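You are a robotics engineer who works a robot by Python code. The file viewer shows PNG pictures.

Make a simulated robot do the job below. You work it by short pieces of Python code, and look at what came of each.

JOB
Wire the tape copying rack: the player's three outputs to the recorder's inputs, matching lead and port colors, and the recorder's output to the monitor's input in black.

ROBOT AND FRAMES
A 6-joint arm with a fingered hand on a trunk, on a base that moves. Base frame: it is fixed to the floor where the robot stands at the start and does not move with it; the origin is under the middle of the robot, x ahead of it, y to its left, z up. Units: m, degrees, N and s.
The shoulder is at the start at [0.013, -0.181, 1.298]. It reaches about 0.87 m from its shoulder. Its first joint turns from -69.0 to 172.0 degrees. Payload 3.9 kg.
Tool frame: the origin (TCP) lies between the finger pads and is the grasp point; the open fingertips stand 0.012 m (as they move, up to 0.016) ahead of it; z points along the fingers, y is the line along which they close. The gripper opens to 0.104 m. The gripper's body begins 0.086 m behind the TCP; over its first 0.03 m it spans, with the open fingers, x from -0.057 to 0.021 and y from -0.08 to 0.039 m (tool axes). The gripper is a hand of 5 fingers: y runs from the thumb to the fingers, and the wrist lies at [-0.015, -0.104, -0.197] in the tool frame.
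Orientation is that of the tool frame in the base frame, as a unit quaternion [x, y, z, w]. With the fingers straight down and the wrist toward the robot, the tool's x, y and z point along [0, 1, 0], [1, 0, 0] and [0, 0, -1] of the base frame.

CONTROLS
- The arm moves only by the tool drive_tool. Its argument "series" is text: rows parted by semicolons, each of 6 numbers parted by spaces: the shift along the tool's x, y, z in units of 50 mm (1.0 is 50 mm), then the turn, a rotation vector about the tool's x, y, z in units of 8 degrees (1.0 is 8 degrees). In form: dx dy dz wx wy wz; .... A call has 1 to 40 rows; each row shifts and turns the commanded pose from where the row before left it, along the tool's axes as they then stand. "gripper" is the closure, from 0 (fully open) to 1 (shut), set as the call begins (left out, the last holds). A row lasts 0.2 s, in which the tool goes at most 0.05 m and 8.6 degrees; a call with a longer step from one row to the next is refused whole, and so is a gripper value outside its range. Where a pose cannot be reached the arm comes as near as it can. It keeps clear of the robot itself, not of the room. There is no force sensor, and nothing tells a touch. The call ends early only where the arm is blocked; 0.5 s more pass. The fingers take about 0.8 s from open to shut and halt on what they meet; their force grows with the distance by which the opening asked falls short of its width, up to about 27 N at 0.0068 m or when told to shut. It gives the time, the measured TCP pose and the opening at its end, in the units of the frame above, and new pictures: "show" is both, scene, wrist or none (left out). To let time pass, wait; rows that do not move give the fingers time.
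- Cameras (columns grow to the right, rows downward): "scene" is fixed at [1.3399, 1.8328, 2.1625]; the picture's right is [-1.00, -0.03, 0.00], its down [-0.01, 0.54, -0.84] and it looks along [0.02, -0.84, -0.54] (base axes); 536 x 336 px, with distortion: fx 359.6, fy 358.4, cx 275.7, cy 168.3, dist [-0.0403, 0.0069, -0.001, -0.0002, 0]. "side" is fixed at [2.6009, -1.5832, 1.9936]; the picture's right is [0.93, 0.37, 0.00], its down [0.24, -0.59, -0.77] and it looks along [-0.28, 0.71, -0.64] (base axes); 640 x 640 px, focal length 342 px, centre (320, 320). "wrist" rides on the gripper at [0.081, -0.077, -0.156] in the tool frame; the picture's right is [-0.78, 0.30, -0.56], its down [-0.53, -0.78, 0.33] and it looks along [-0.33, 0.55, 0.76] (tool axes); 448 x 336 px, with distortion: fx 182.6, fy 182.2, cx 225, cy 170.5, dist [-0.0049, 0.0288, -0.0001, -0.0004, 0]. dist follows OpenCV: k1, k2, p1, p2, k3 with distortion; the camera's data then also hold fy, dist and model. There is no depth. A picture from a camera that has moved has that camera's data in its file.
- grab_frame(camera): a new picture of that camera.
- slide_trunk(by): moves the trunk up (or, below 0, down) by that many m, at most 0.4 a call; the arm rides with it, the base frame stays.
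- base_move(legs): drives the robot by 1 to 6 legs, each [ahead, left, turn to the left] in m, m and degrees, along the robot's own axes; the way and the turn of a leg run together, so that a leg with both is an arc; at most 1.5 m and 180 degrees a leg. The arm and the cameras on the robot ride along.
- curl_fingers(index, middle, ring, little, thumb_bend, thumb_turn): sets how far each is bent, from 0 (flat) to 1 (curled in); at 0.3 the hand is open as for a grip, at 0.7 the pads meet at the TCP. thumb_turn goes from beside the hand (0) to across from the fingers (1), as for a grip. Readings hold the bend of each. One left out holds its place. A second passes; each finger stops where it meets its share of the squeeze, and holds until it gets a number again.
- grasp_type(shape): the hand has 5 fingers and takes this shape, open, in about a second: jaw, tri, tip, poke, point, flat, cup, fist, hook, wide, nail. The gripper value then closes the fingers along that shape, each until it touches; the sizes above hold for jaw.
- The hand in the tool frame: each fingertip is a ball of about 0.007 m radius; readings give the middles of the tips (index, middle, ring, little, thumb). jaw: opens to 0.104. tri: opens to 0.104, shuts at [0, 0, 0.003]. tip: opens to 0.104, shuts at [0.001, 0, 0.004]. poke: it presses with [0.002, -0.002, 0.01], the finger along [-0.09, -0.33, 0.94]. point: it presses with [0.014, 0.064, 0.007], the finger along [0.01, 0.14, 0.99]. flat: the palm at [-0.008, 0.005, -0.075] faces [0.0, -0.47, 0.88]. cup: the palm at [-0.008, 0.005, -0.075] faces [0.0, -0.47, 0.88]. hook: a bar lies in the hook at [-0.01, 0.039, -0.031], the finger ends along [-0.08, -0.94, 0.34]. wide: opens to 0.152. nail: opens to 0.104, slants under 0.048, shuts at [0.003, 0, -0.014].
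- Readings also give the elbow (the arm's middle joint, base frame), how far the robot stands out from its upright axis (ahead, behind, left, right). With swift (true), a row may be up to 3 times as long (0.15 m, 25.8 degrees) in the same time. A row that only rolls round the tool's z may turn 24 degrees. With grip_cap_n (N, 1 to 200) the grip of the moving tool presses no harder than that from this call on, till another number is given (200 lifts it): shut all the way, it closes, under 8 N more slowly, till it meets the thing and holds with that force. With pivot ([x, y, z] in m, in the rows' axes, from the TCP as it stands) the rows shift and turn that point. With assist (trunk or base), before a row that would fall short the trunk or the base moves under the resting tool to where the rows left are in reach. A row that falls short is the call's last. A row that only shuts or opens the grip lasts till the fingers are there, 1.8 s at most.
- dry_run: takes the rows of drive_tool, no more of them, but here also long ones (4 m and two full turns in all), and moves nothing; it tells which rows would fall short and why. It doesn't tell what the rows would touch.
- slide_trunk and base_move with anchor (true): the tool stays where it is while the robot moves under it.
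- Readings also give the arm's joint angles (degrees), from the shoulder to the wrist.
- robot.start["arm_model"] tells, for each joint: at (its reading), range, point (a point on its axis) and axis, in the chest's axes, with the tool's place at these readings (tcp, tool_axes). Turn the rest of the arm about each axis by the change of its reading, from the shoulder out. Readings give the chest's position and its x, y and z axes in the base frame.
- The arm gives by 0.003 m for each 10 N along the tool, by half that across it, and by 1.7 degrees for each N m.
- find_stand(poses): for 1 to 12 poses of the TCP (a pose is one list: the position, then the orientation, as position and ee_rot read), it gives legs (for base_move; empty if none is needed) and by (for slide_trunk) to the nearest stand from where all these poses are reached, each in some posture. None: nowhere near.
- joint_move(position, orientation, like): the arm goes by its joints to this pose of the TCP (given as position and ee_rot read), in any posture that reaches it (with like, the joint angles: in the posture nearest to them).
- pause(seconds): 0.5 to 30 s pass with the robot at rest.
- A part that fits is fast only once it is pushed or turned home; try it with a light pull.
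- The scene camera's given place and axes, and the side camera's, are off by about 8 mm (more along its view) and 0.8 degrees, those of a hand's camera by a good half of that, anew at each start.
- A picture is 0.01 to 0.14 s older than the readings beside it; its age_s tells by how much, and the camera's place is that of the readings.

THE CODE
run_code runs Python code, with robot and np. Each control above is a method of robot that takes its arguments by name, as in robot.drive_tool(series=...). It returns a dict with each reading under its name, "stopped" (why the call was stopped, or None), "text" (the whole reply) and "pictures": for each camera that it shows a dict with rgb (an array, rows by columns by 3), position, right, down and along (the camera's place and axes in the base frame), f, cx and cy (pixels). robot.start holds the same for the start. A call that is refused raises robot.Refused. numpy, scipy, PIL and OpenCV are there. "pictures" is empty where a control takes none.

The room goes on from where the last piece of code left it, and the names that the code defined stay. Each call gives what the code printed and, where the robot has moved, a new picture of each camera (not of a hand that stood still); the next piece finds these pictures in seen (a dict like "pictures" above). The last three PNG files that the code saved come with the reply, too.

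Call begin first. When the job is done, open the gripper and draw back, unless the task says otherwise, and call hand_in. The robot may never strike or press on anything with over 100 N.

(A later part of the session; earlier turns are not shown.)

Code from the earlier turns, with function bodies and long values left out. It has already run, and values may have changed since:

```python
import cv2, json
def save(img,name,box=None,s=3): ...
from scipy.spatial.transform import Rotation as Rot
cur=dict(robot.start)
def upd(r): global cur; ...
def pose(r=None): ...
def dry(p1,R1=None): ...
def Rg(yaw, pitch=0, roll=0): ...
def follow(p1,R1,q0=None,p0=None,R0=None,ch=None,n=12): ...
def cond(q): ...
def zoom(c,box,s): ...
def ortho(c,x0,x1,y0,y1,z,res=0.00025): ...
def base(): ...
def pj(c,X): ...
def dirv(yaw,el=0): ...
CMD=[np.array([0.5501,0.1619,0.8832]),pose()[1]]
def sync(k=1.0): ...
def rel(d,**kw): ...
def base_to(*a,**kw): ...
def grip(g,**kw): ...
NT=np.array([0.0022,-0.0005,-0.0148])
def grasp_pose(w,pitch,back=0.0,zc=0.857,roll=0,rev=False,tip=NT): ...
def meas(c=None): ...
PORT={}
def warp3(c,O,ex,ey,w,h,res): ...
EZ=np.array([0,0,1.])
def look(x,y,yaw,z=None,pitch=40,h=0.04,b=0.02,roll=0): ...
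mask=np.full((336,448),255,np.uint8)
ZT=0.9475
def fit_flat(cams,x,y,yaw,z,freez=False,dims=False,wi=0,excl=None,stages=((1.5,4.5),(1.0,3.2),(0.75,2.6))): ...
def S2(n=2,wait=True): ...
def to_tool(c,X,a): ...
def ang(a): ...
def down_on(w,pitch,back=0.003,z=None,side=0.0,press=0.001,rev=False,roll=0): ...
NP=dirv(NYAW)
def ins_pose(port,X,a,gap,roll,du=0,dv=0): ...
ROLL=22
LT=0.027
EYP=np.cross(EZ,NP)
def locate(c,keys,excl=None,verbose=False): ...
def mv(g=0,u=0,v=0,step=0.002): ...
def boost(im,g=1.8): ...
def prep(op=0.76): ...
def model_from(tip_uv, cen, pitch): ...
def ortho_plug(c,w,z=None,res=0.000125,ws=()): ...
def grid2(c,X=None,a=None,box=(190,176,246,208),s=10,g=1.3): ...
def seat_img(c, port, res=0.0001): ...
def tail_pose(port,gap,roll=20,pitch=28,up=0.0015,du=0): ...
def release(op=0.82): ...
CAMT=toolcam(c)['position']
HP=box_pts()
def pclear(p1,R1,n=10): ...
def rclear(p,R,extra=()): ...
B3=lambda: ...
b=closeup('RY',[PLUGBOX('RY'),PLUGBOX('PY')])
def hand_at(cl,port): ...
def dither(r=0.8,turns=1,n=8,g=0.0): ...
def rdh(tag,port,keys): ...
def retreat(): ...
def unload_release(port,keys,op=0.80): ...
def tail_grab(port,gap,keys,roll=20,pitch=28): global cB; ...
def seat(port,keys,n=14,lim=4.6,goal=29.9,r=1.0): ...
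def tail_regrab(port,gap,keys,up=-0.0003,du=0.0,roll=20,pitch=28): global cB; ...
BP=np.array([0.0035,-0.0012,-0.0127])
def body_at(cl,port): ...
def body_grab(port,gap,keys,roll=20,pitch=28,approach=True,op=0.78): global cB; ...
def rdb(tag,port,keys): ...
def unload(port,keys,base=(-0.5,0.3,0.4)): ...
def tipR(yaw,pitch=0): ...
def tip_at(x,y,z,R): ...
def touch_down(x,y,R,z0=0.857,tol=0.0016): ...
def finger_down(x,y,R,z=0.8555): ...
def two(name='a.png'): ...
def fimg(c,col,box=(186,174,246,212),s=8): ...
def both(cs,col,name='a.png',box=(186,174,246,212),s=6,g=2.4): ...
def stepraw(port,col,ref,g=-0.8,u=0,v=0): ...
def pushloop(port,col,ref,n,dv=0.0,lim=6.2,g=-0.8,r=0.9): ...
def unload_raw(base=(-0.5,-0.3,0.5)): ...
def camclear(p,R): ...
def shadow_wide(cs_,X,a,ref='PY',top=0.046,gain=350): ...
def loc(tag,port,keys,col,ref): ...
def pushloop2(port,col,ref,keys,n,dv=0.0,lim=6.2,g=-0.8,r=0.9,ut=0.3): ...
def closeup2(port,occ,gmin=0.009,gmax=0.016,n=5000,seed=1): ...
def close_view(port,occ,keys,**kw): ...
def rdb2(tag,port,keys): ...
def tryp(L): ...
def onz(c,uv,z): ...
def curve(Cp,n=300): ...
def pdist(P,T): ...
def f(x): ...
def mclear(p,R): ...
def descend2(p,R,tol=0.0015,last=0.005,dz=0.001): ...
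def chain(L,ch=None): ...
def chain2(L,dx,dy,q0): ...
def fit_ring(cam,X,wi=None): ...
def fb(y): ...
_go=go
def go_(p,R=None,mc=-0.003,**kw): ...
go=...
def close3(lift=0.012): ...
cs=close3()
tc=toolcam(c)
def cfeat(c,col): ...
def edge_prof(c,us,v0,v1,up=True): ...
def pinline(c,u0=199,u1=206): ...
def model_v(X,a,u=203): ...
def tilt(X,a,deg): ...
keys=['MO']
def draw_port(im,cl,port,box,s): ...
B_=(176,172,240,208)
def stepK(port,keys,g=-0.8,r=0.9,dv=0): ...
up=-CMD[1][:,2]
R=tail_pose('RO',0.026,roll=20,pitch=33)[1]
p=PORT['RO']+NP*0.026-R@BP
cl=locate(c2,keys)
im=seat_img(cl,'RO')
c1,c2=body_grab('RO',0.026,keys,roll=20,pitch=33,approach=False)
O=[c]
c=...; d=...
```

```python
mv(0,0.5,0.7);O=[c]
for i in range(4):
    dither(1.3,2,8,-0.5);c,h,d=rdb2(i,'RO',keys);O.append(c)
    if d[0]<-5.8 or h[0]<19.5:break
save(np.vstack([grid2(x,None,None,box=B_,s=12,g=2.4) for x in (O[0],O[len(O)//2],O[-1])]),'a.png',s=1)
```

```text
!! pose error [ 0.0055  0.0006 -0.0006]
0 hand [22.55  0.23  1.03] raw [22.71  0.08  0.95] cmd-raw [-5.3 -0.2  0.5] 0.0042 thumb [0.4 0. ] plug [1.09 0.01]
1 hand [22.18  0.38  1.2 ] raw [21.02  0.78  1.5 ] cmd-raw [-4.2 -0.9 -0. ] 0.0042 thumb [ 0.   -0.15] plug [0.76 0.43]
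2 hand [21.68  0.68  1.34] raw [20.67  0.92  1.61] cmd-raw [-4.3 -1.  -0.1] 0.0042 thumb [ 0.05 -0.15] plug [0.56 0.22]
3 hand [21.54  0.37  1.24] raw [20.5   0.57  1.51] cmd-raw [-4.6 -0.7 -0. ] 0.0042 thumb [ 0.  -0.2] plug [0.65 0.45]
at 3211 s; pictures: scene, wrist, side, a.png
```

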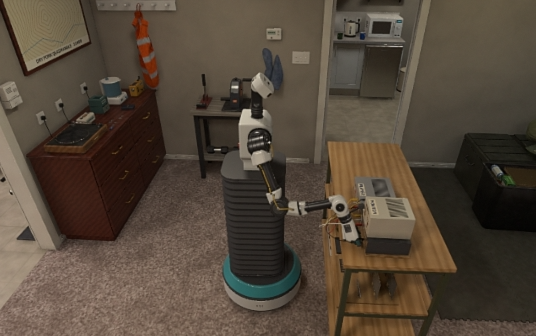

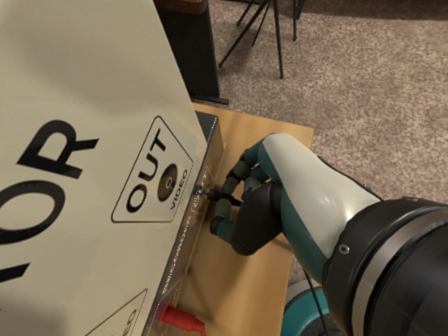

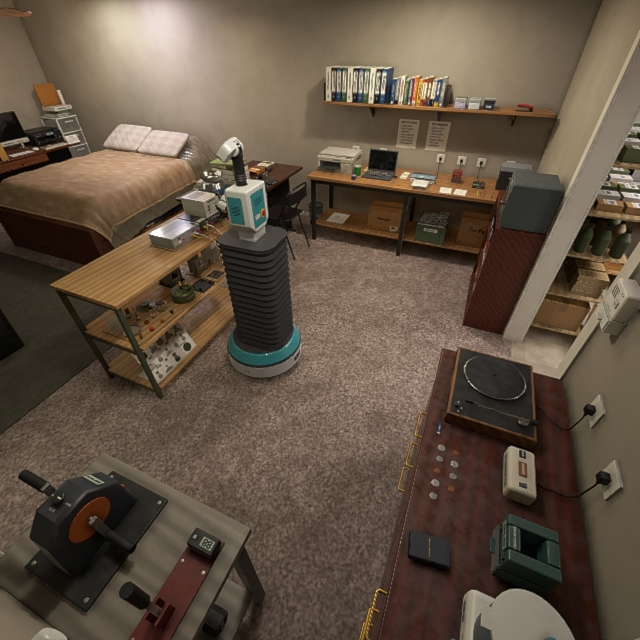

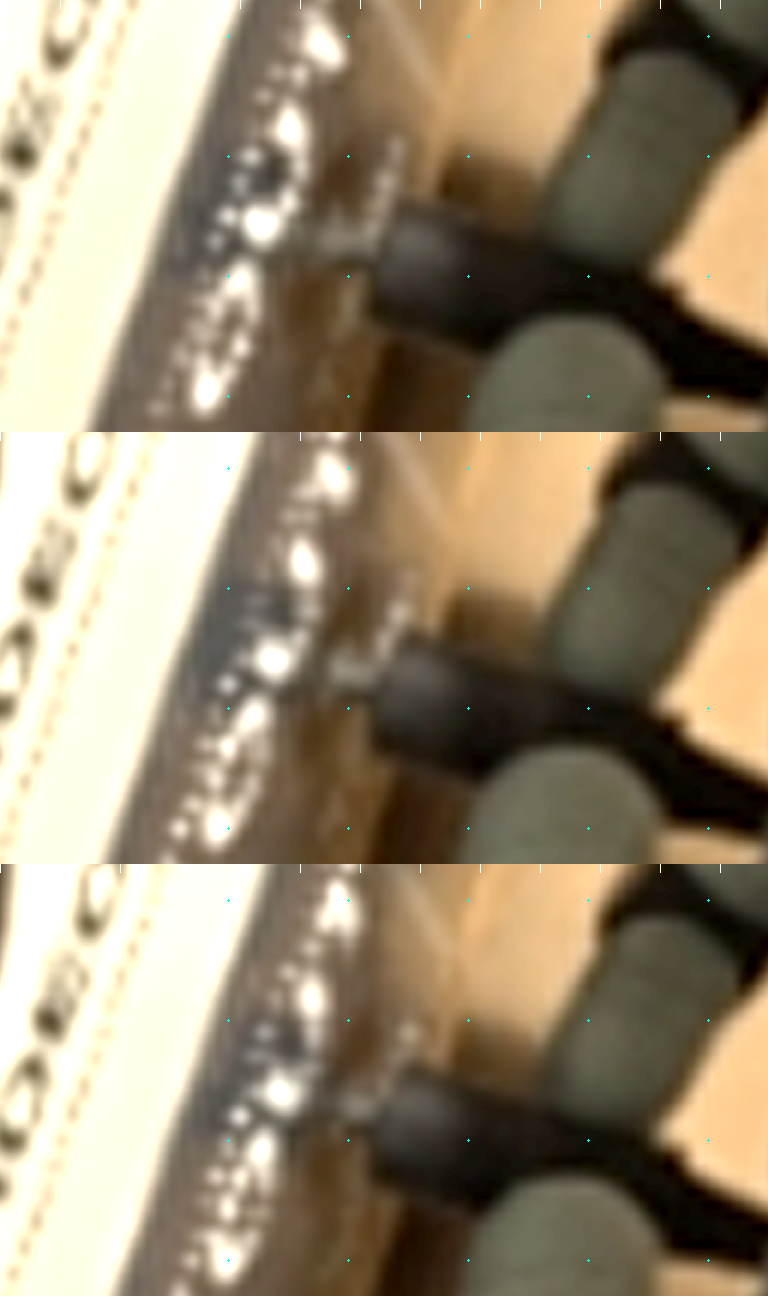

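```python
O=[c]
for i in range(5):
    dither(1.3,2,8,-0.5);c,h,d=rdb2(i,'RO',keys);O.append(c)
    if d[0]<-5.8 or h[0]<19.0:break
save(np.vstack([grid2(x,None,None,box=B_,s=12,g=2.4) for x in (O[0],O[-2],O[-1])]),'a.png',s=1)
```

```text
0 hand [20.26  0.32  0.31] raw [19.24  0.53  0.58] cmd-raw [-3.8 -0.6  0.9] 0.0042 thumb [-0.05 -0.25] plug [0.48 0.66]
1 hand [19.91  0.2   1.4 ] raw [19.52  0.53  1.56] cmd-raw [-4.6 -0.6 -0.1] 0.0043 thumb [ 0.   -0.25] plug [0.65 0.81]
2 hand [18.52 -0.14  1.62] raw [18.26  0.44  1.76] cmd-raw [-3.9 -0.5 -0.3] 0.0043 thumb [-0.05 -0.2 ] plug [-0.68  0.37]
at 3224 s; pictures: scene, wrist, side, a.png
```

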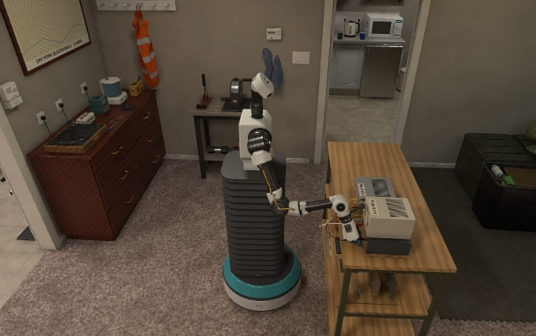

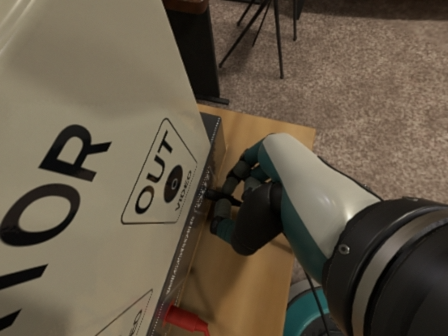

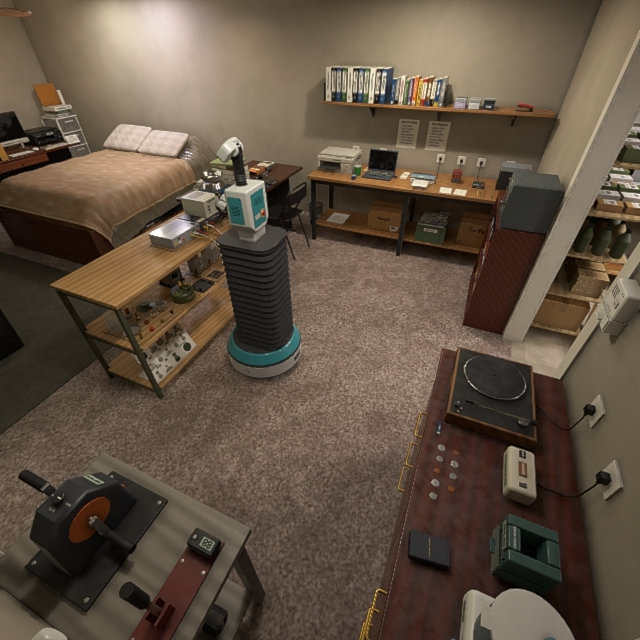

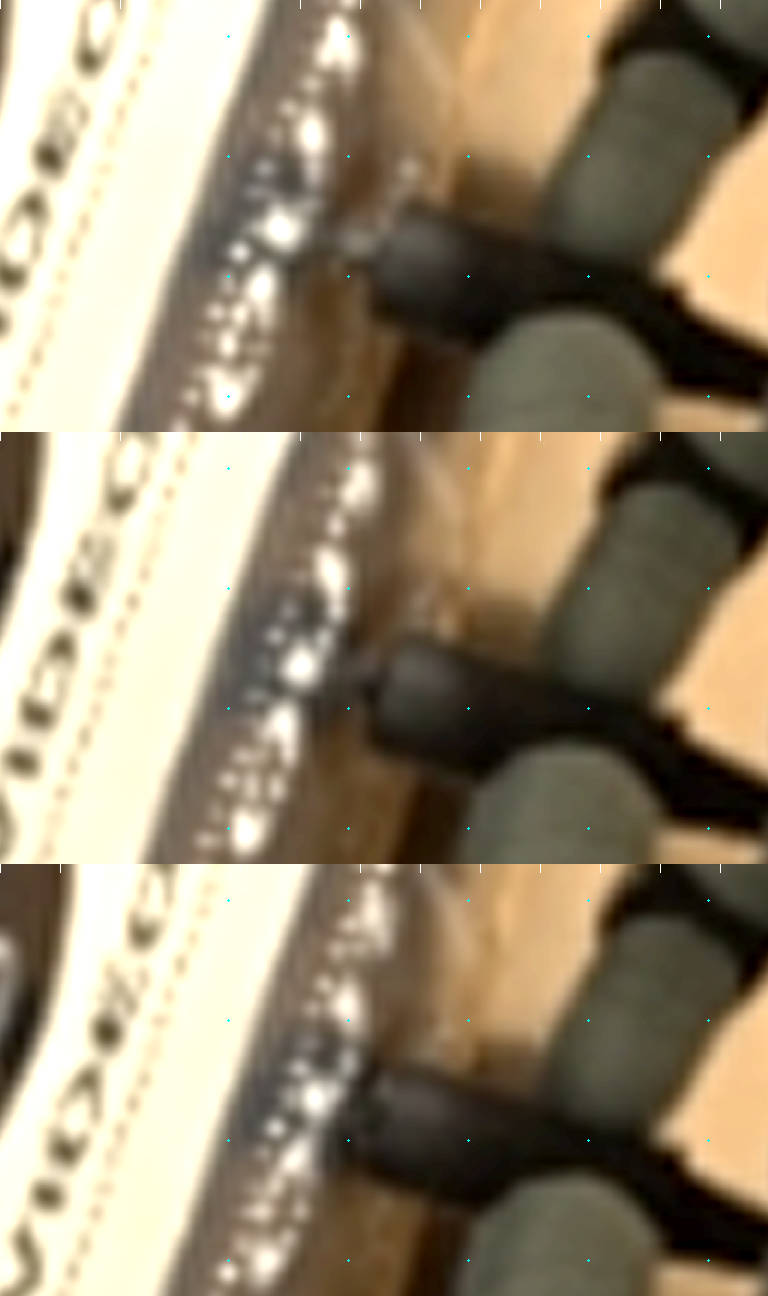

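```python
O=[c];hp=h[0]
for i in range(2):
    dither(1.2,2,8,-0.4);c,h,d=rdb2(i,'RO',keys);O.append(c)
    if hp-h[0]<0.15:break
    hp=h[0]
save(np.vstack([grid2(x,None,None,box=B_,s=12,g=2.8) for x in (O[0],O[-1])]),'a.png',s=1)
```

```text
0 hand [18.1  -0.02  1.06] raw [18.05  0.35  1.11] cmd-raw [-4.  -0.4  0.4] 0.0043 thumb [ 0.05 -0.2 ] plug [-0.65  0.28]
1 hand [16.9   0.16  1.97] raw [15.83 -0.01  2.16] cmd-raw [-2.2 -0.1 -0.7] 0.0044 thumb [ 0.25 -0.15] plug [0.22 0.48]
at 3233 s; pictures: scene, wrist, side, a.png
```

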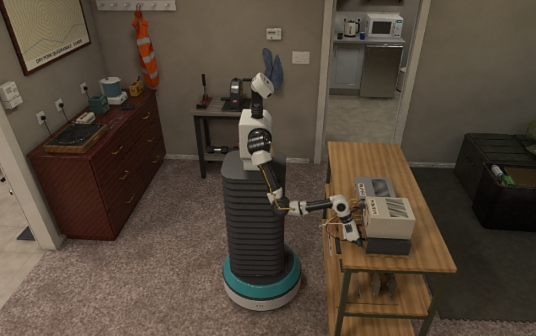

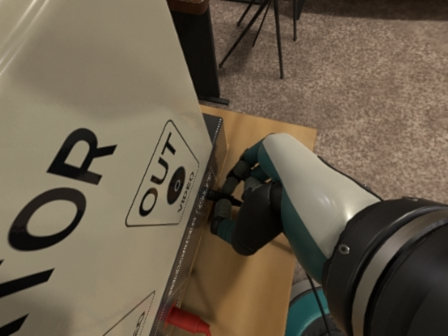

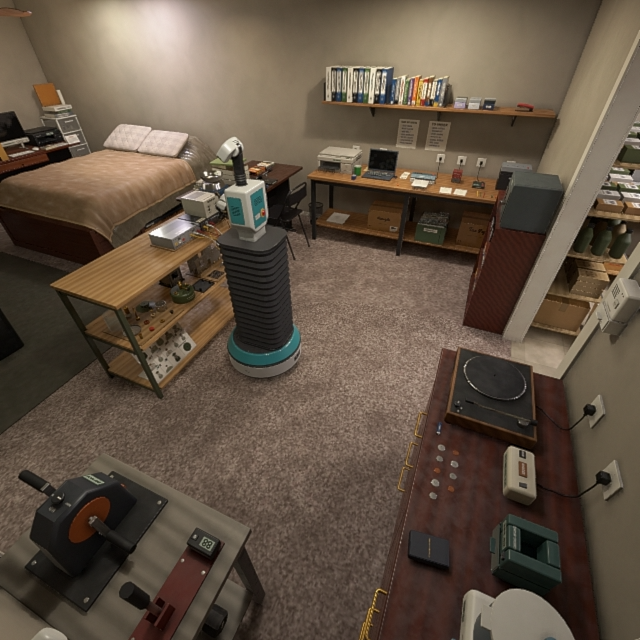

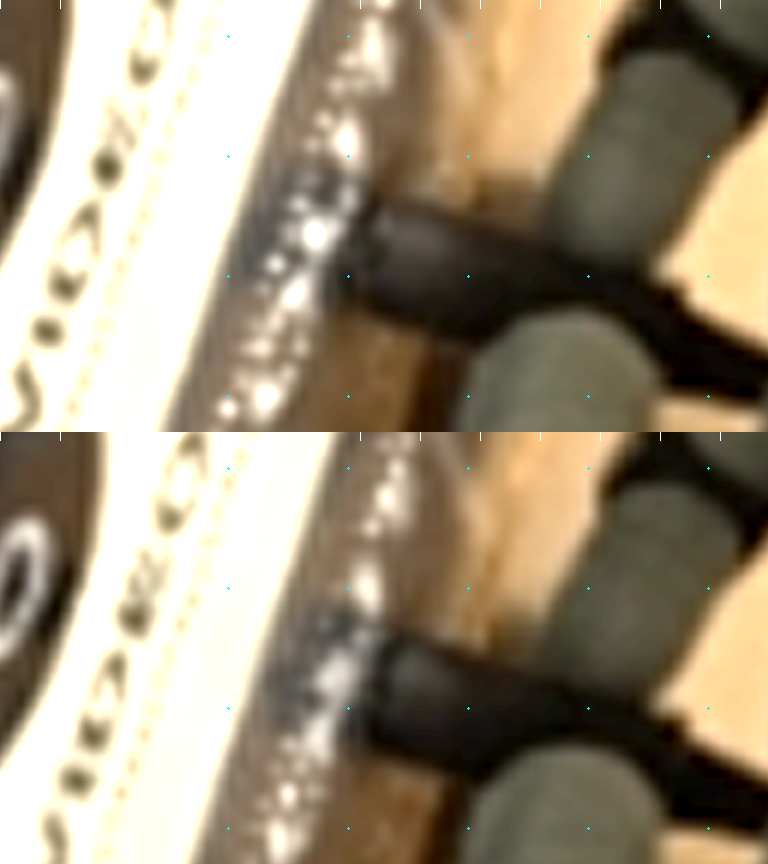

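```python
O=[c];hp=h[0]
for i in range(3):
    dither(1.0,2,8,-0.5);c,h,d=rdb2(i,'RO',keys);O.append(c)
    if hp-h[0]<0.2 and d[0]<-2.8:break
    hp=h[0]
print(camclear(*meas())[0])
```

```text
0 hand [16.89  0.12  1.91] raw [15.83 -0.04  2.11] cmd-raw [-2.7 -0.  -0.6] 0.0044 thumb [ 0.25 -0.1 ] plug [0.42 0.7 ]
1 hand [16.8   0.19  1.82] raw [15.72  0.03  2.01] cmd-raw [-3.1 -0.1 -0.5] 0.0045 thumb [ 0.3  -0.15] plug [0.47 0.71]
0.03215471587902418
at 3241 s; pictures: scene, wrist, side
```

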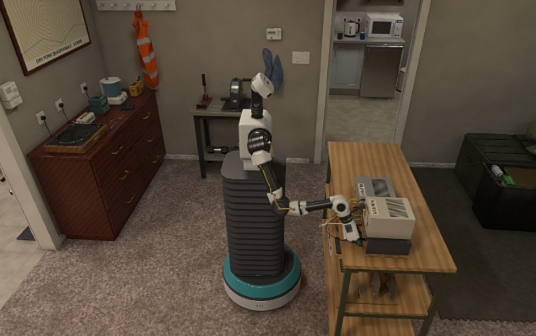

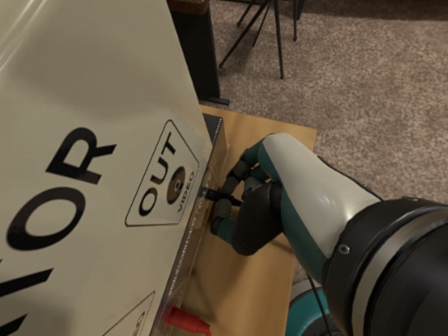

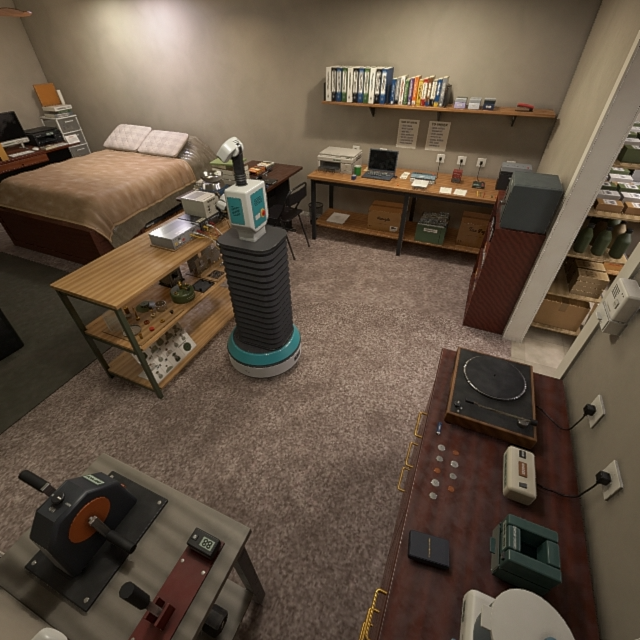

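```python
unload_raw(); grip(1.0,grip_cap_n=8); release(0.80); upd(robot.pause(seconds=0.5)); print((meas()[0]-CMD[0]).round(4))
mv(5,0,0);retreat(); sync(); prep(0.8)
c=S2(4);cl=locate(c,['MO','MI'])
b=closeup2('RO',['PY','PW','PR','RY','RW','RR','RO'],gmin=0.035,gmax=0.042);print(round(b[0],3),b[1].round(3),Rot.from_matrix(Rg(0).T@b[2]).as_euler('ZXY',degrees=True).round(),np.round(b[3:]),round(rclear(b[1],b[2]),3),(b[1]+b[2]@CAMT).round(3),(b[1]+HP@b[2].T).min(0).round(3))
save(cv2.resize(boost(seat_img(cl,'RO'),2.0),(840,480)),'a.png',s=1)
```

```text
[-0.0022 -0.0014  0.0005]
Traceback (most recent call last):
  File "code286", line 4, in <module>
    b=closeup2('RO',['PY','PW','PR','RY','RW','RR','RO'],gmin=0.035,gmax=0.042);print(round(b[0],3),b[1].round(3),Rot.from_matrix(Rg(0).T@b[2]).as_euler('ZXY',degrees=True).round(),np.round(b[3:]),round(rclear(b[1],b[2]),3),(b[1]+b[2]@CAMT).round(3),(b[1]+HP@b[2].T).min(0).round(3))
                                                                                            ~^^^
TypeError: 'NoneType' object is not subscriptable
at 3251 s; pictures: scene, wrist, side
```

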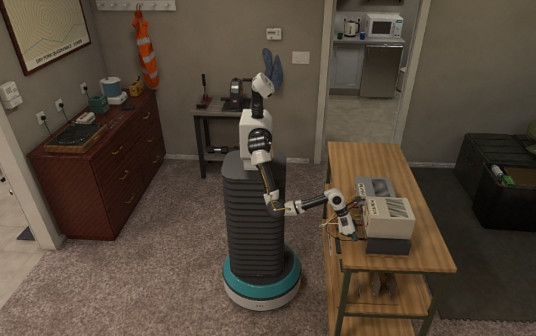

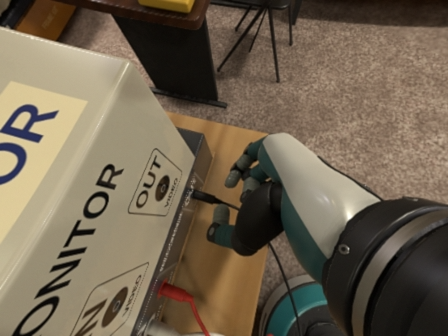

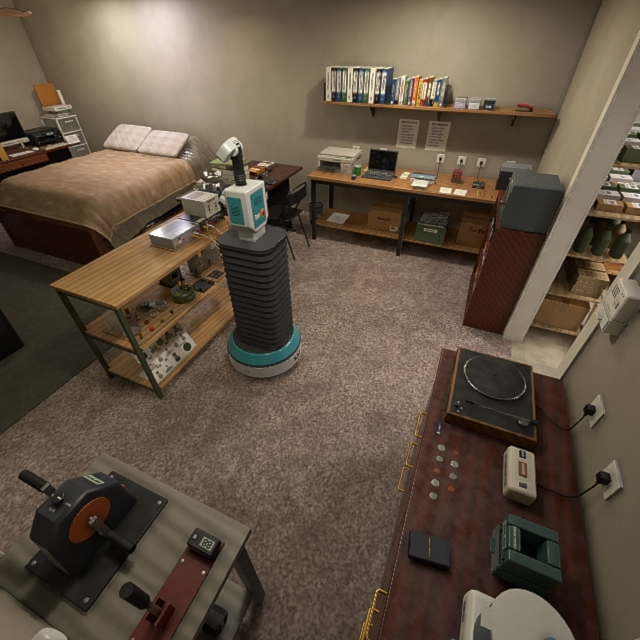

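```python
def closeup3(port,gmin,gmax,n=6000,seed=2,zmin=0.915,ylim=(-0.09,0.03),zl=(0.05,0.14),top=150):
    rng=np.random.default_rng(seed);best=[]
    for i in range(n):
        R=Rg(rng.uniform(150,215),rng.uniform(10,75),rng.uniform(-60,30))
        cam=PORT[port]+NP*rng.uniform(gmin,gmax)+EYP*rng.uniform(*ylim)+EZ*rng.uniform(*zl);p=cam-R@CAMT
        u,v=pj(tc,R.T@(PORT[port]+NP*0.008-p))[0];dep=(R.T@(PORT[port]-p)-CAMT)@tc['along']
        if dep<0.02 or not(40<u<400 and 35<v<290) or mask[int(v),int(u)]==0 or mask[int(v),min(int(u)+35,447)]==0: continue
        if rclear(p,R)<0.009 or (p+HP@R.T)[:,2].min()<zmin: continue
        best.append((dep,p,R,u,v))
    best.sort(key=lambda b:b[0]);print(len(best))
    for b in best[::max(1,len(best)//top)]:
        q,m=follow(b[1],b[2],n=8)
        if q is not None and m>6 and cond(q)>0.045 and pclear(b[1],b[2])>0.006 and 'short' not in dry(b[1],b[2])['text']: return b
def showb(b): print(round(b[0],3),b[1].round(3),Rot.from_matrix(Rg(0).T@b[2]).as_euler('ZXY',degrees=True).round(),np.round(b[3:]),round(rclear(b[1],b[2]),3),(b[1]+b[2]@CAMT).round(3),(b[1]+HP@b[2].T).min(0).round(3))
b=closeup3('RO',0.035,0.045);showb(b)
save(cv2.resize(boost(seat_img(cl,'RO'),2.0),(840,480)),'a.png',s=1)
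```

```text
0
Traceback (most recent call last):
  File "code287", line 15, in <module>
    b=closeup3('RO',0.035,0.045);showb(b)
                                 ~~~~~^^^
  File "code287", line 14, in showb
    def showb(b): print(round(b[0],3),b[1].round(3),Rot.from_matrix(Rg(0).T@b[2]).as_euler('ZXY',degrees=True).round(),np.round(b[3:]),round(rclear(b[1],b[2]),3),(b[1]+b[2]@CAMT).round(3),(b[1]+HP@b[2].T).min(0).round(3))
                              ~^^^
TypeError: 'NoneType' object is not subscriptable
at 3251 s; pictures: none, as the robot has not moved
```

```python
b=closeup3('RO',0.035,0.05,zmin=0.875,zl=(0.06,0.17),n=12000)
if b: showb(b)
save(cv2.resize(boost(seat_img(cl,'RO'),2.0),(840,480)),'a.png',s=1)
```

```text
166
0.075 [0.997 0.628 0.915] [-179.  -49.   19.] [ 69. 286.] 0.016 [0.97  0.438 0.973] [0.983 0.381 0.877]
at 3251 s; pictures: scene, wrist, side, a.png
```

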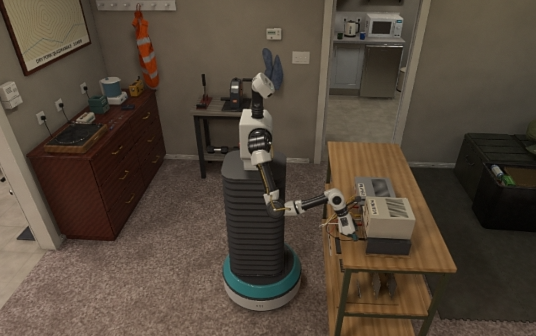

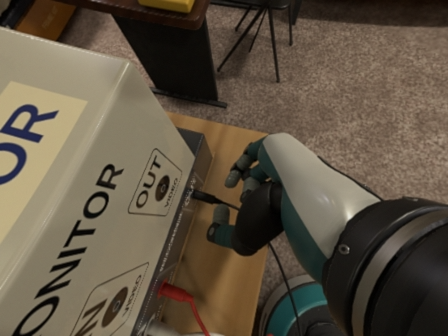

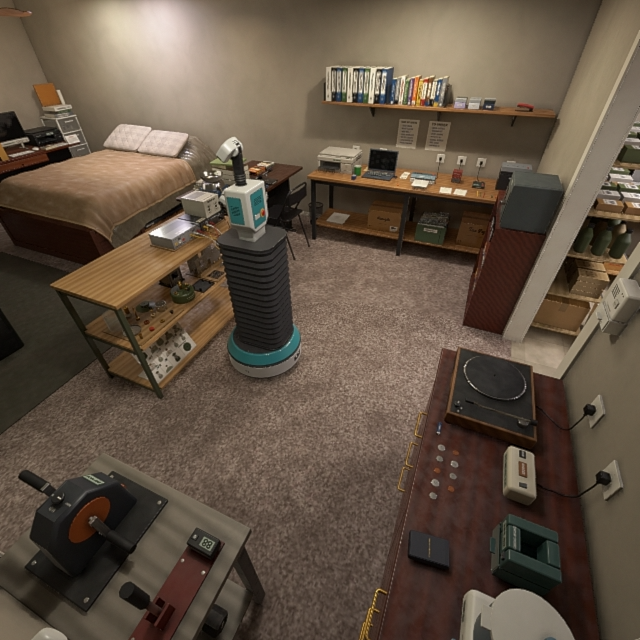

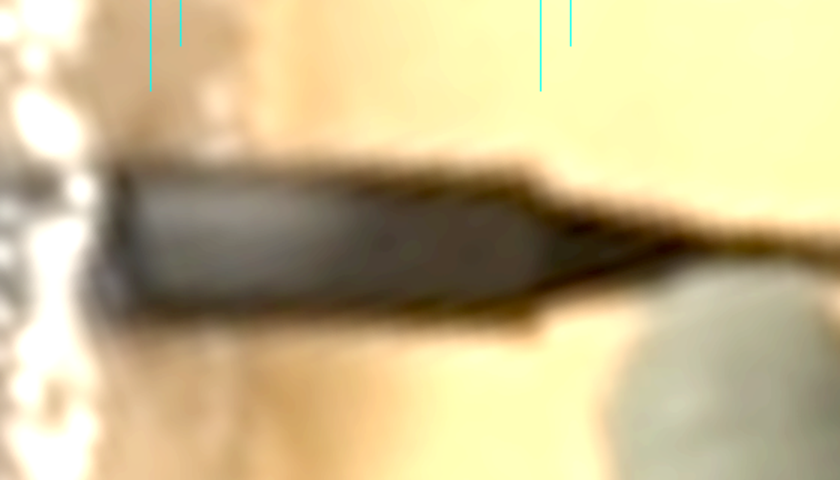

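```python
go(np.array((1.02,0.50,1.02)),Rg(180,38,10),step=0.015,astep=3);go(np.array((1.02,0.49,1.06)),Rg(180,40,5),step=0.015,astep=3)
base_to(1.55,-0.05,180);c1=S2(3)
base_to(1.53,-0.24,180);base_to(1.44,-0.24,180);print(base(),pose()[0])
go(np.array((0.90,0.22,1.01)),Rg(185,28,10),step=0.015,astep=3);c=S2(4)
save(np.hstack([cv2.resize(boost(c1['rgb'],1.4),(896,672),interpolation=cv2.INTER_CUBIC),boost(ortho(c,0.74,0.942,0.15,0.352,ZT,res=0.0003),1.7)[:672,:672]]),'a.png',s=1)
```

```text
base [1.5528, -0.0528, -180.0] tcp [1.0886, 0.3908, 1.0575]
base [1.5347, -0.2389, -179.8] tcp [1.0675, 0.1998, 1.0592]
base [1.4317, -0.2414, -179.9] tcp [0.9701, 0.1993, 1.0589]
[  1.4351  -0.2376 179.9   ] [0.9721 0.2012 1.06  ]
at 3266 s; pictures: scene, wrist, side, a.png
```

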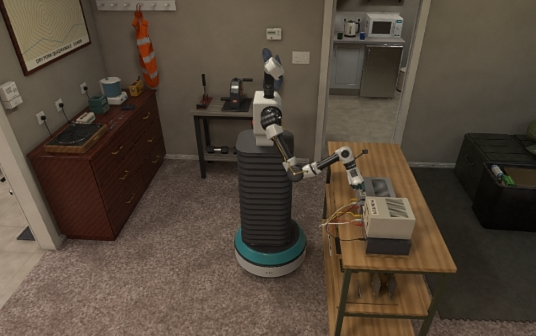

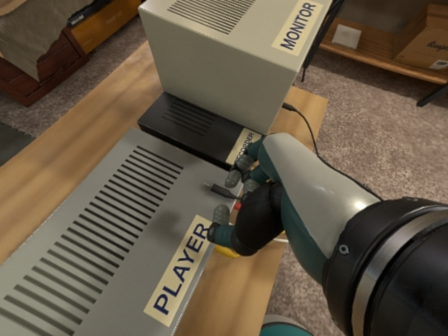

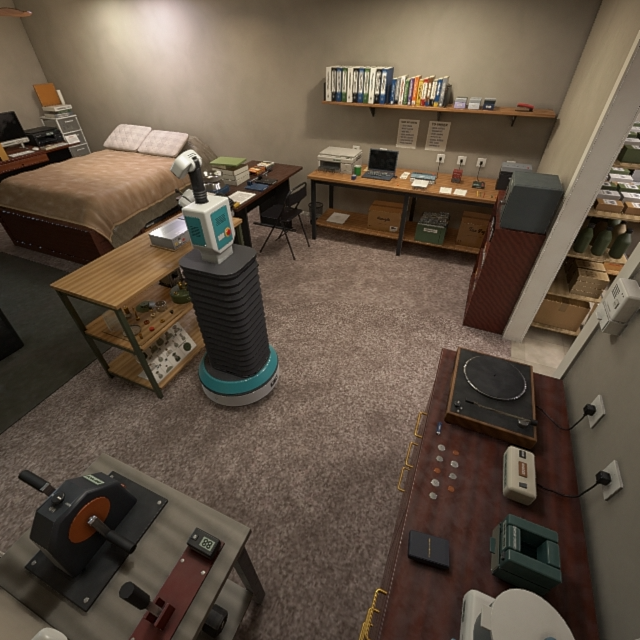

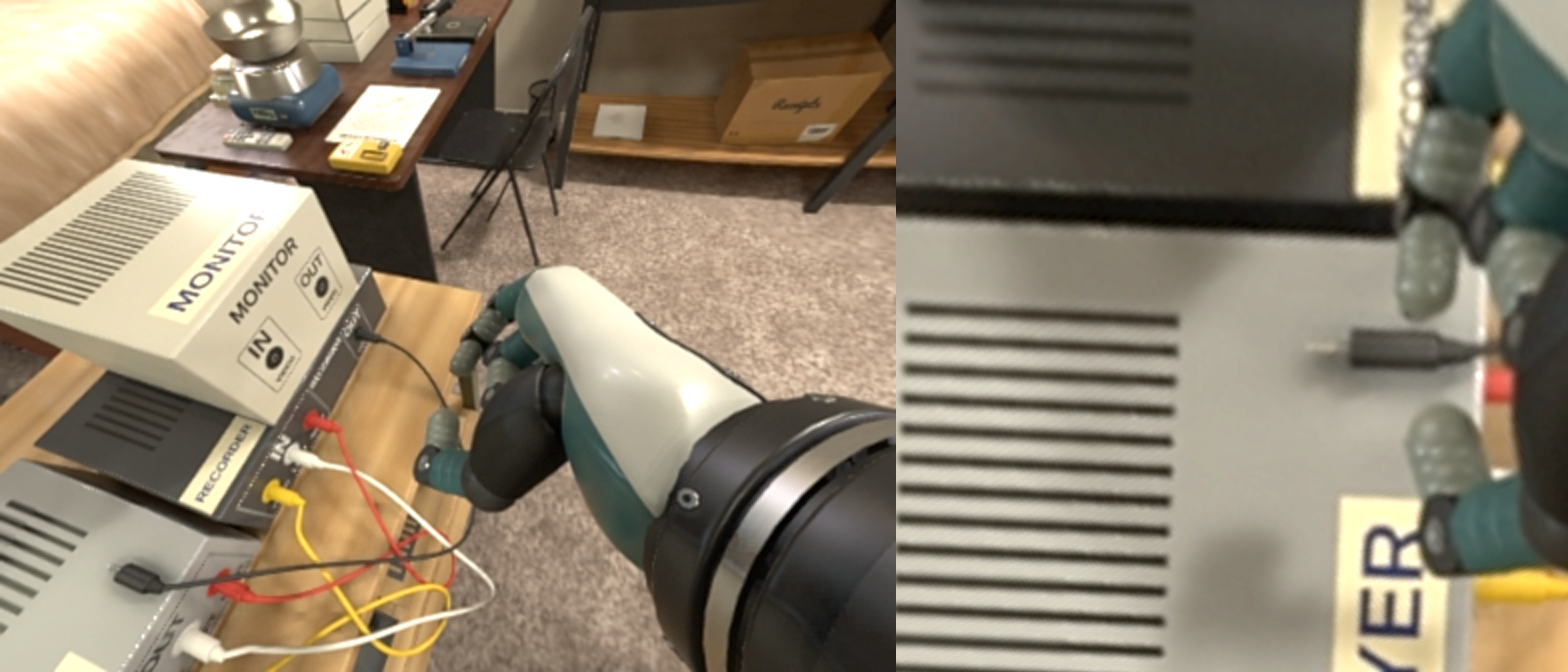

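```python
prep(0.76)
look(0.889,0.247,178,z=ZT,pitch=30,h=0.022,b=0.04);c=S2(4,False)
w0=np.array([889,247.3,178.5]);w2=fit_flat([c],0.889,0.2473,178.5,ZT,stages=((1.3,3.0),(1.0,2.5),(0.75,2.0)))[:3];print(w2)
save(np.vstack([cv2.resize(ortho_plug(c,w0,ZT,ws=(w2,)),None,fx=1.6,fy=1.6,interpolation=cv2.INTER_CUBIC),cv2.resize(boost(warp3(c,np.r_[w0[:2]/1e3,ZT],-dirv(w0[2]),-np.cross(EZ,dirv(w0[2])),0.07,0.04,0.000125)[:320,:560],1.6),None,fx=1.6,fy=1.6,interpolation=cv2.INTER_CUBIC)]),'a.png',s=1)
```

```text
[889.7972 247.0123 177.3071]
at 3269 s; pictures: scene, wrist, side, a.png
```

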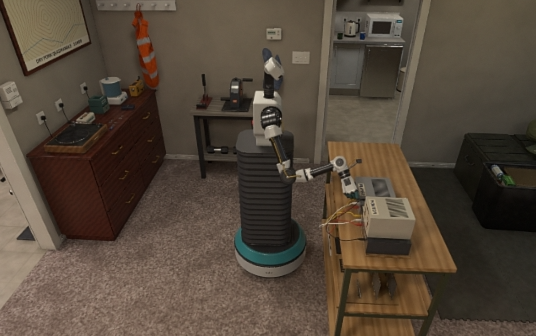

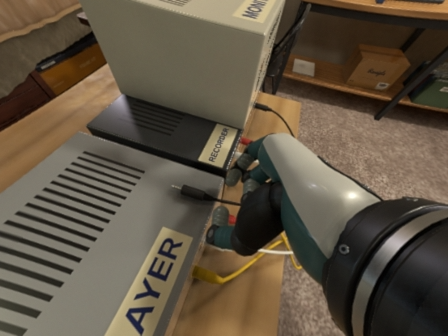

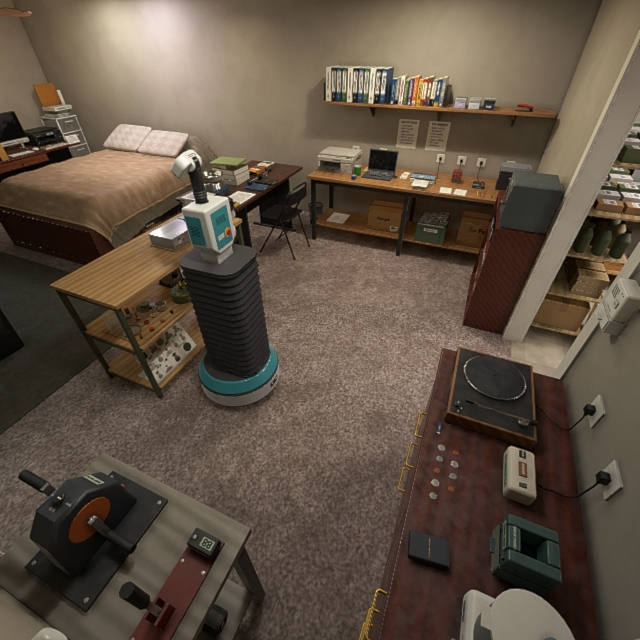

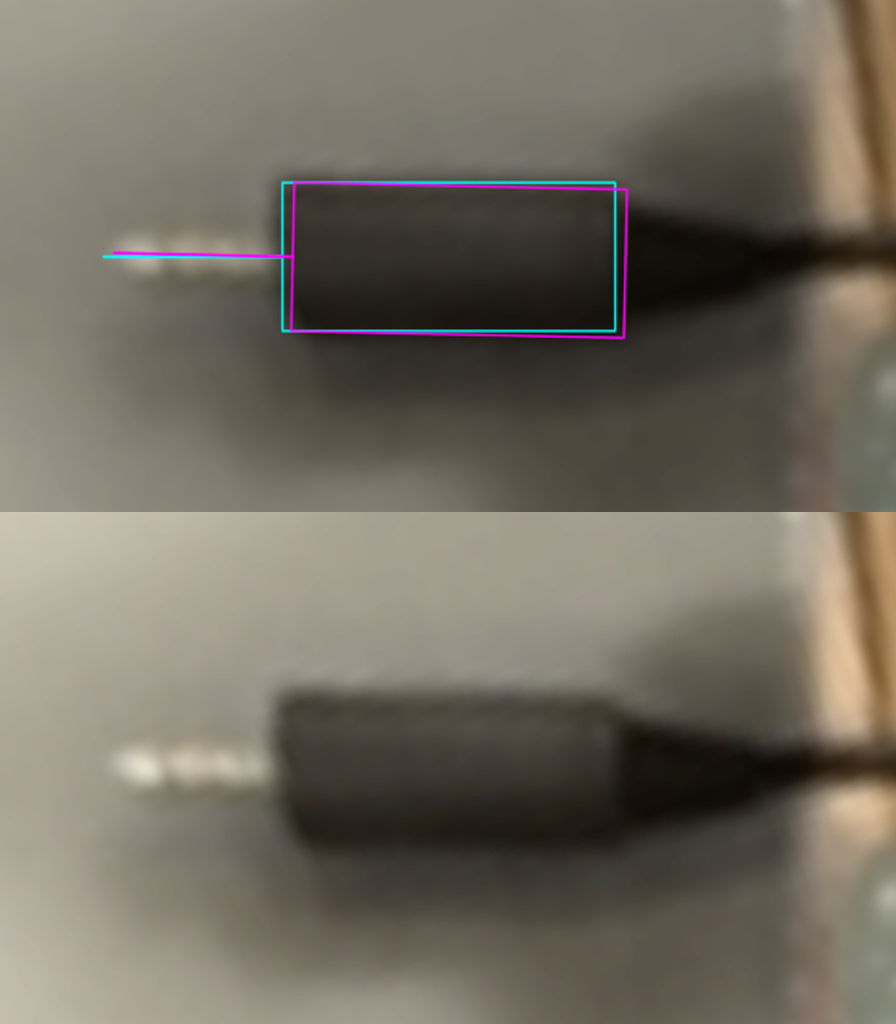

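```python
w=np.array([889.3,247.2,178.0])
p,R=grasp_pose(w,29,zc=ZT+0.0018,back=0.0065);print(mclear(p,R));chain([(p+[0,0,0.02],R),(p,R)])
go=go_
try: c,dz=down_on(w,29,back=0.0065,z=ZT,side=-0.0002)
finally: go=_go
save(boost(zoom(c,(186,170,256,220),12),1.8),'a.png',s=1)
```

```text
(np.float64(0.0818), array([ 0.003,  0.045, -0.07 ]))
[0.891 0.248 0.955] (array([ 24.,  24.,   0.,  88., -14., -85.,  96.]), np.float64(0.123)) 28.34 0.019
[0.891 0.248 0.935] (array([ 23.,  23.,   0.,  86., -15., -82.,  97.]), np.float64(0.124)) 30.74 -0.001
down, err 0.0013
pitch 29 tip z above axis 0.003
at 3274 s; pictures: scene, wrist, side, a.png
```

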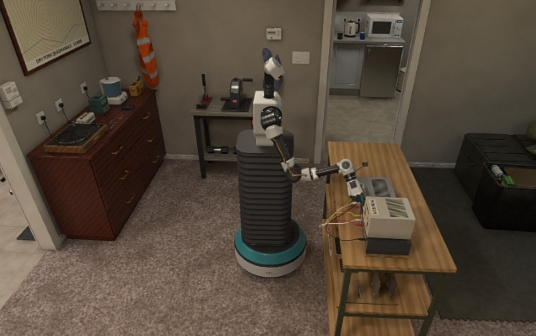

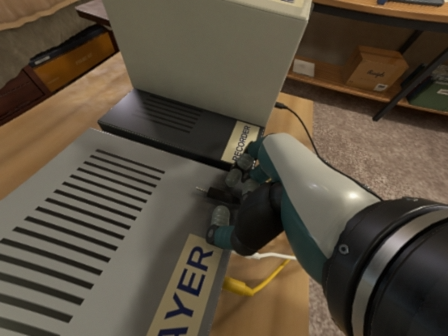

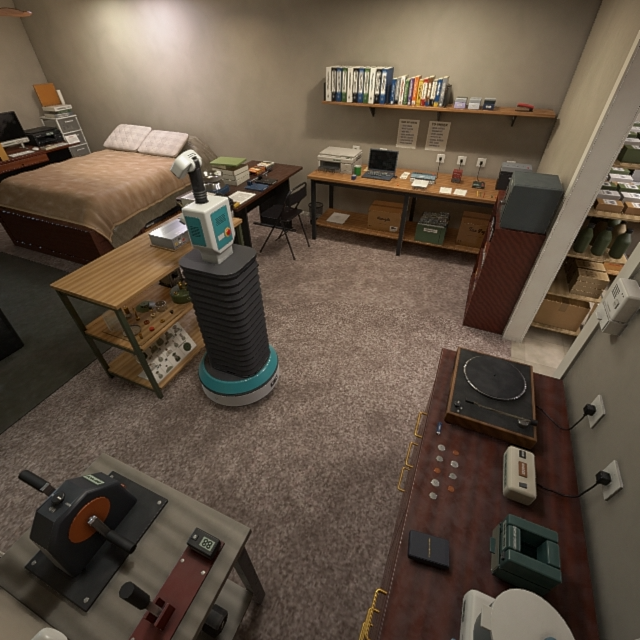

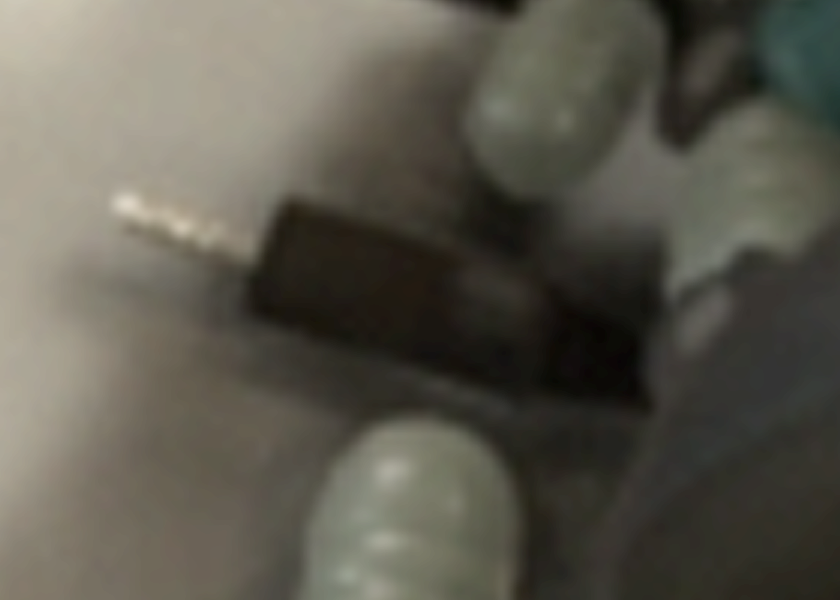

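```python
c=S2(4);X0,a0=to_tool(c,np.r_[w[:2]/1e3,ZT],dirv(w[2]));print(X0*1e3,ang(a0),pj(tc,X0+a0*LT))
save(np.vstack([grid2(c,X0,a0,box=(186,176,246,208),s=14,g=2.0),grid2(cs[0],None,None,box=(186,176,246,208),s=14,g=2.0)]),'a.png',s=1)
```

```text
[ 7.4716 -0.1834 -8.9805] (np.float64(28.93), np.float64(-0.22)) [[194.7613 187.7216]]
at 3274 s; pictures: scene, wrist, side, a.png
```

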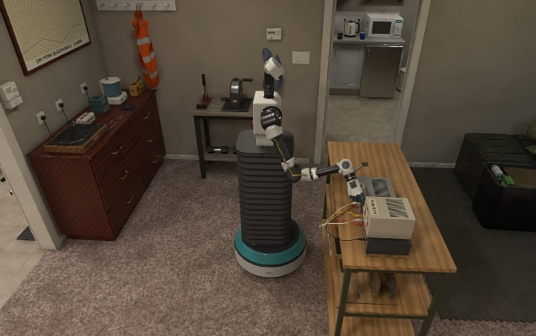

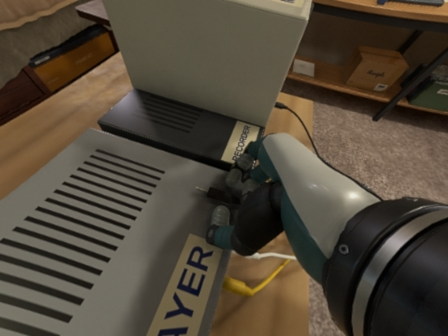

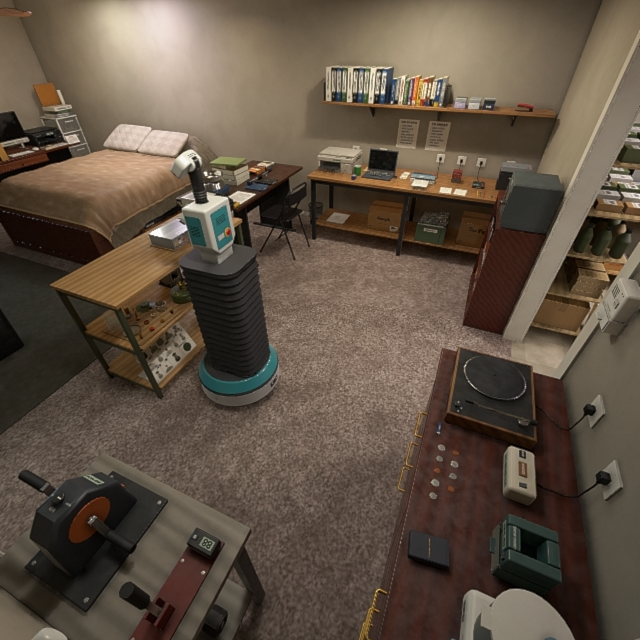

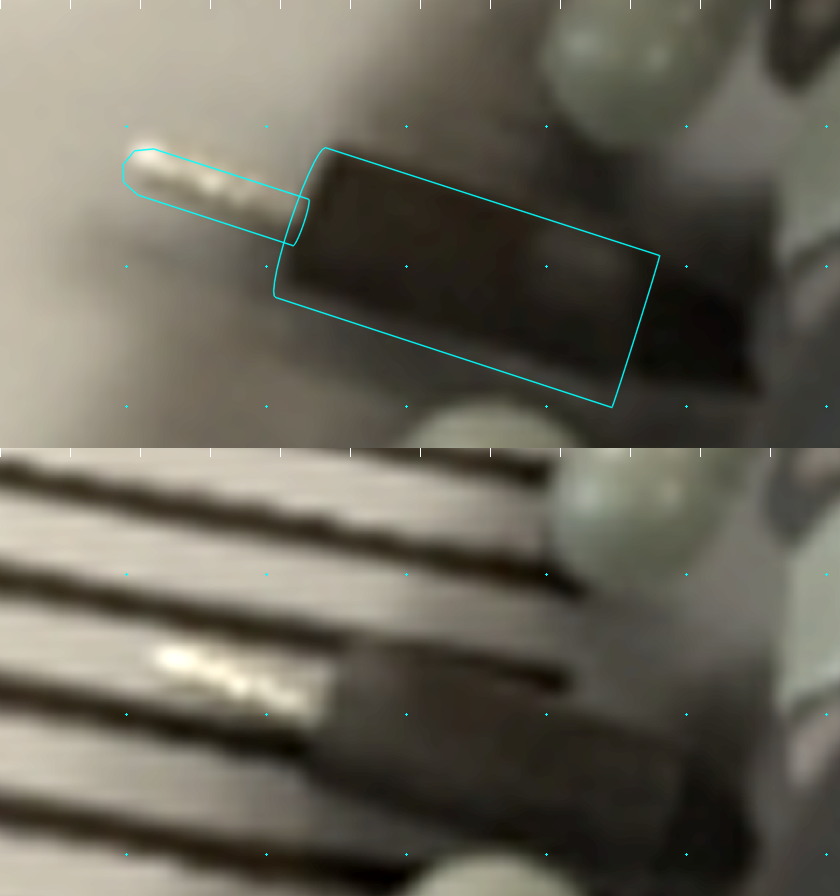

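```python
rel([0,0,0.003]);rel(CMD[1][:,1]*0.0013+dirv(w[2])*0.0008);rel([0,0,-0.0015]);rel([0,0,-0.0015]);print((meas()[0]+CMD[1]@NT)[2]-ZT)
cs=close3()
X0,a0=to_tool(cs[0],np.r_[w[:2]/1e3,ZT],dirv(w[2]));print(X0*1e3,ang(a0))
save(np.vstack([grid2(x,X0,a0,box=(186,178,246,208),s=13,g=2.0) for x in cs]),'a.png',s=1)
```

```text
0.0031228343681580784
width 0.007 0.0068 [0.0027, 0.0083, -0.0143] [0.0034, -0.0135, -0.0149]
[ 6.5035 -2.1055 -8.8663] (np.float64(28.9), np.float64(-0.21))
at 3282 s; pictures: scene, wrist, side, a.png
```

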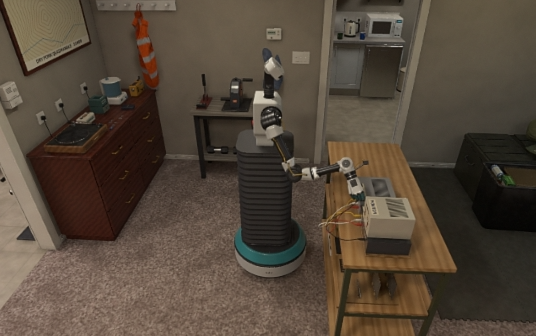

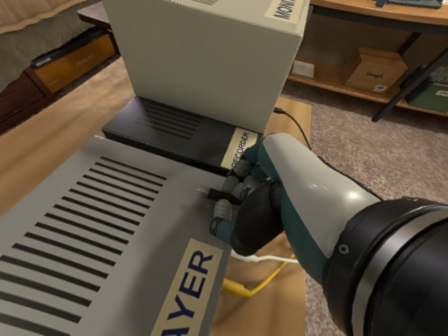

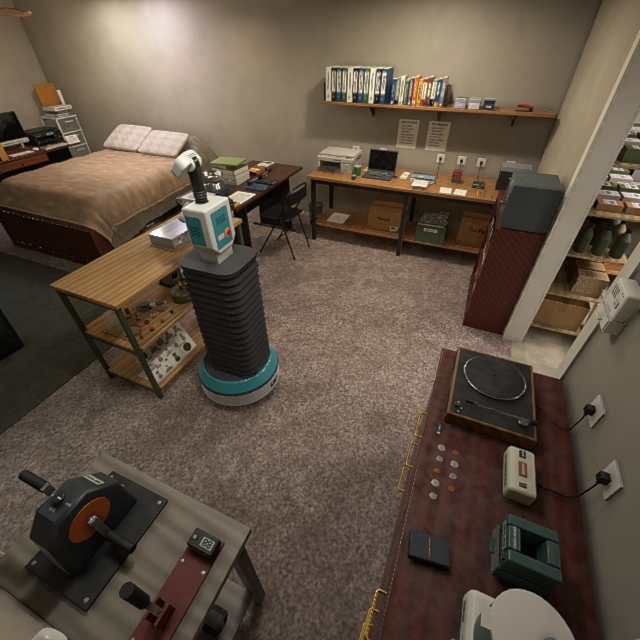

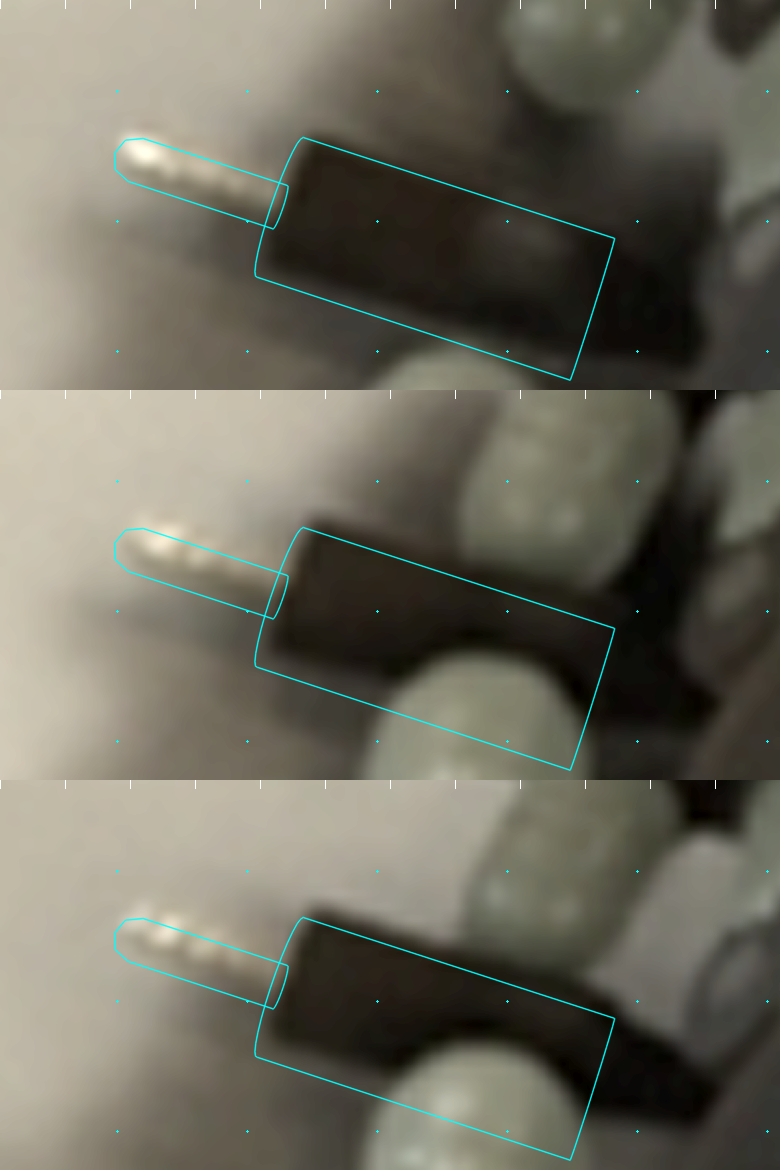

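```python
grip(1.0,grip_cap_n=7);upd(robot.pause(seconds=0.7));print(cur['gripper_width'])
cen=X0-a0*0.0003+np.array([0,0.0011,-0.0003]);print(pj(tc,cen),pj(tc,X0));XT,aT=model_from((195.7,188.8),cen,29)
rel([0,0,0.015])
base_to(1.48,-0.22,180)
p,R=ins_pose('MI',XT,aT,0.045,ROLL,du=-0.12,dv=0.0);go(p,R,step=0.008,astep=2.5);c1=S2(4)
p,R=ins_pose('MI',XT,aT,0.045,ROLL,du=-0.09,dv=0.04);go(p,R,step=0.008,astep=2.5);upd(robot.pause(seconds=3));c2=S2(4)
print(cur['gripper_width'],cur['fingertips'][0],cur['fingertips'][4])
save(np.vstack([grid2(x,XT,aT,box=(186,178,246,208),s=13,g=1.6) for x in (cs[2],c1,c2)]),'a.png',s=1)
```

```text
0.0068
[[220.2294 196.905 ]] [[219.4688 197.7977]]
len 26.93110802317854 (np.float64(29.0), np.float64(0.09))
base [1.4828, -0.2199, 179.9] tcp [0.9369, 0.2678, 0.9638]
0.0063 [0.0045, 0.0092, -0.0129] [0.0034, -0.0135, -0.0149]
at 3294 s; pictures: scene, wrist, side, a.png
```

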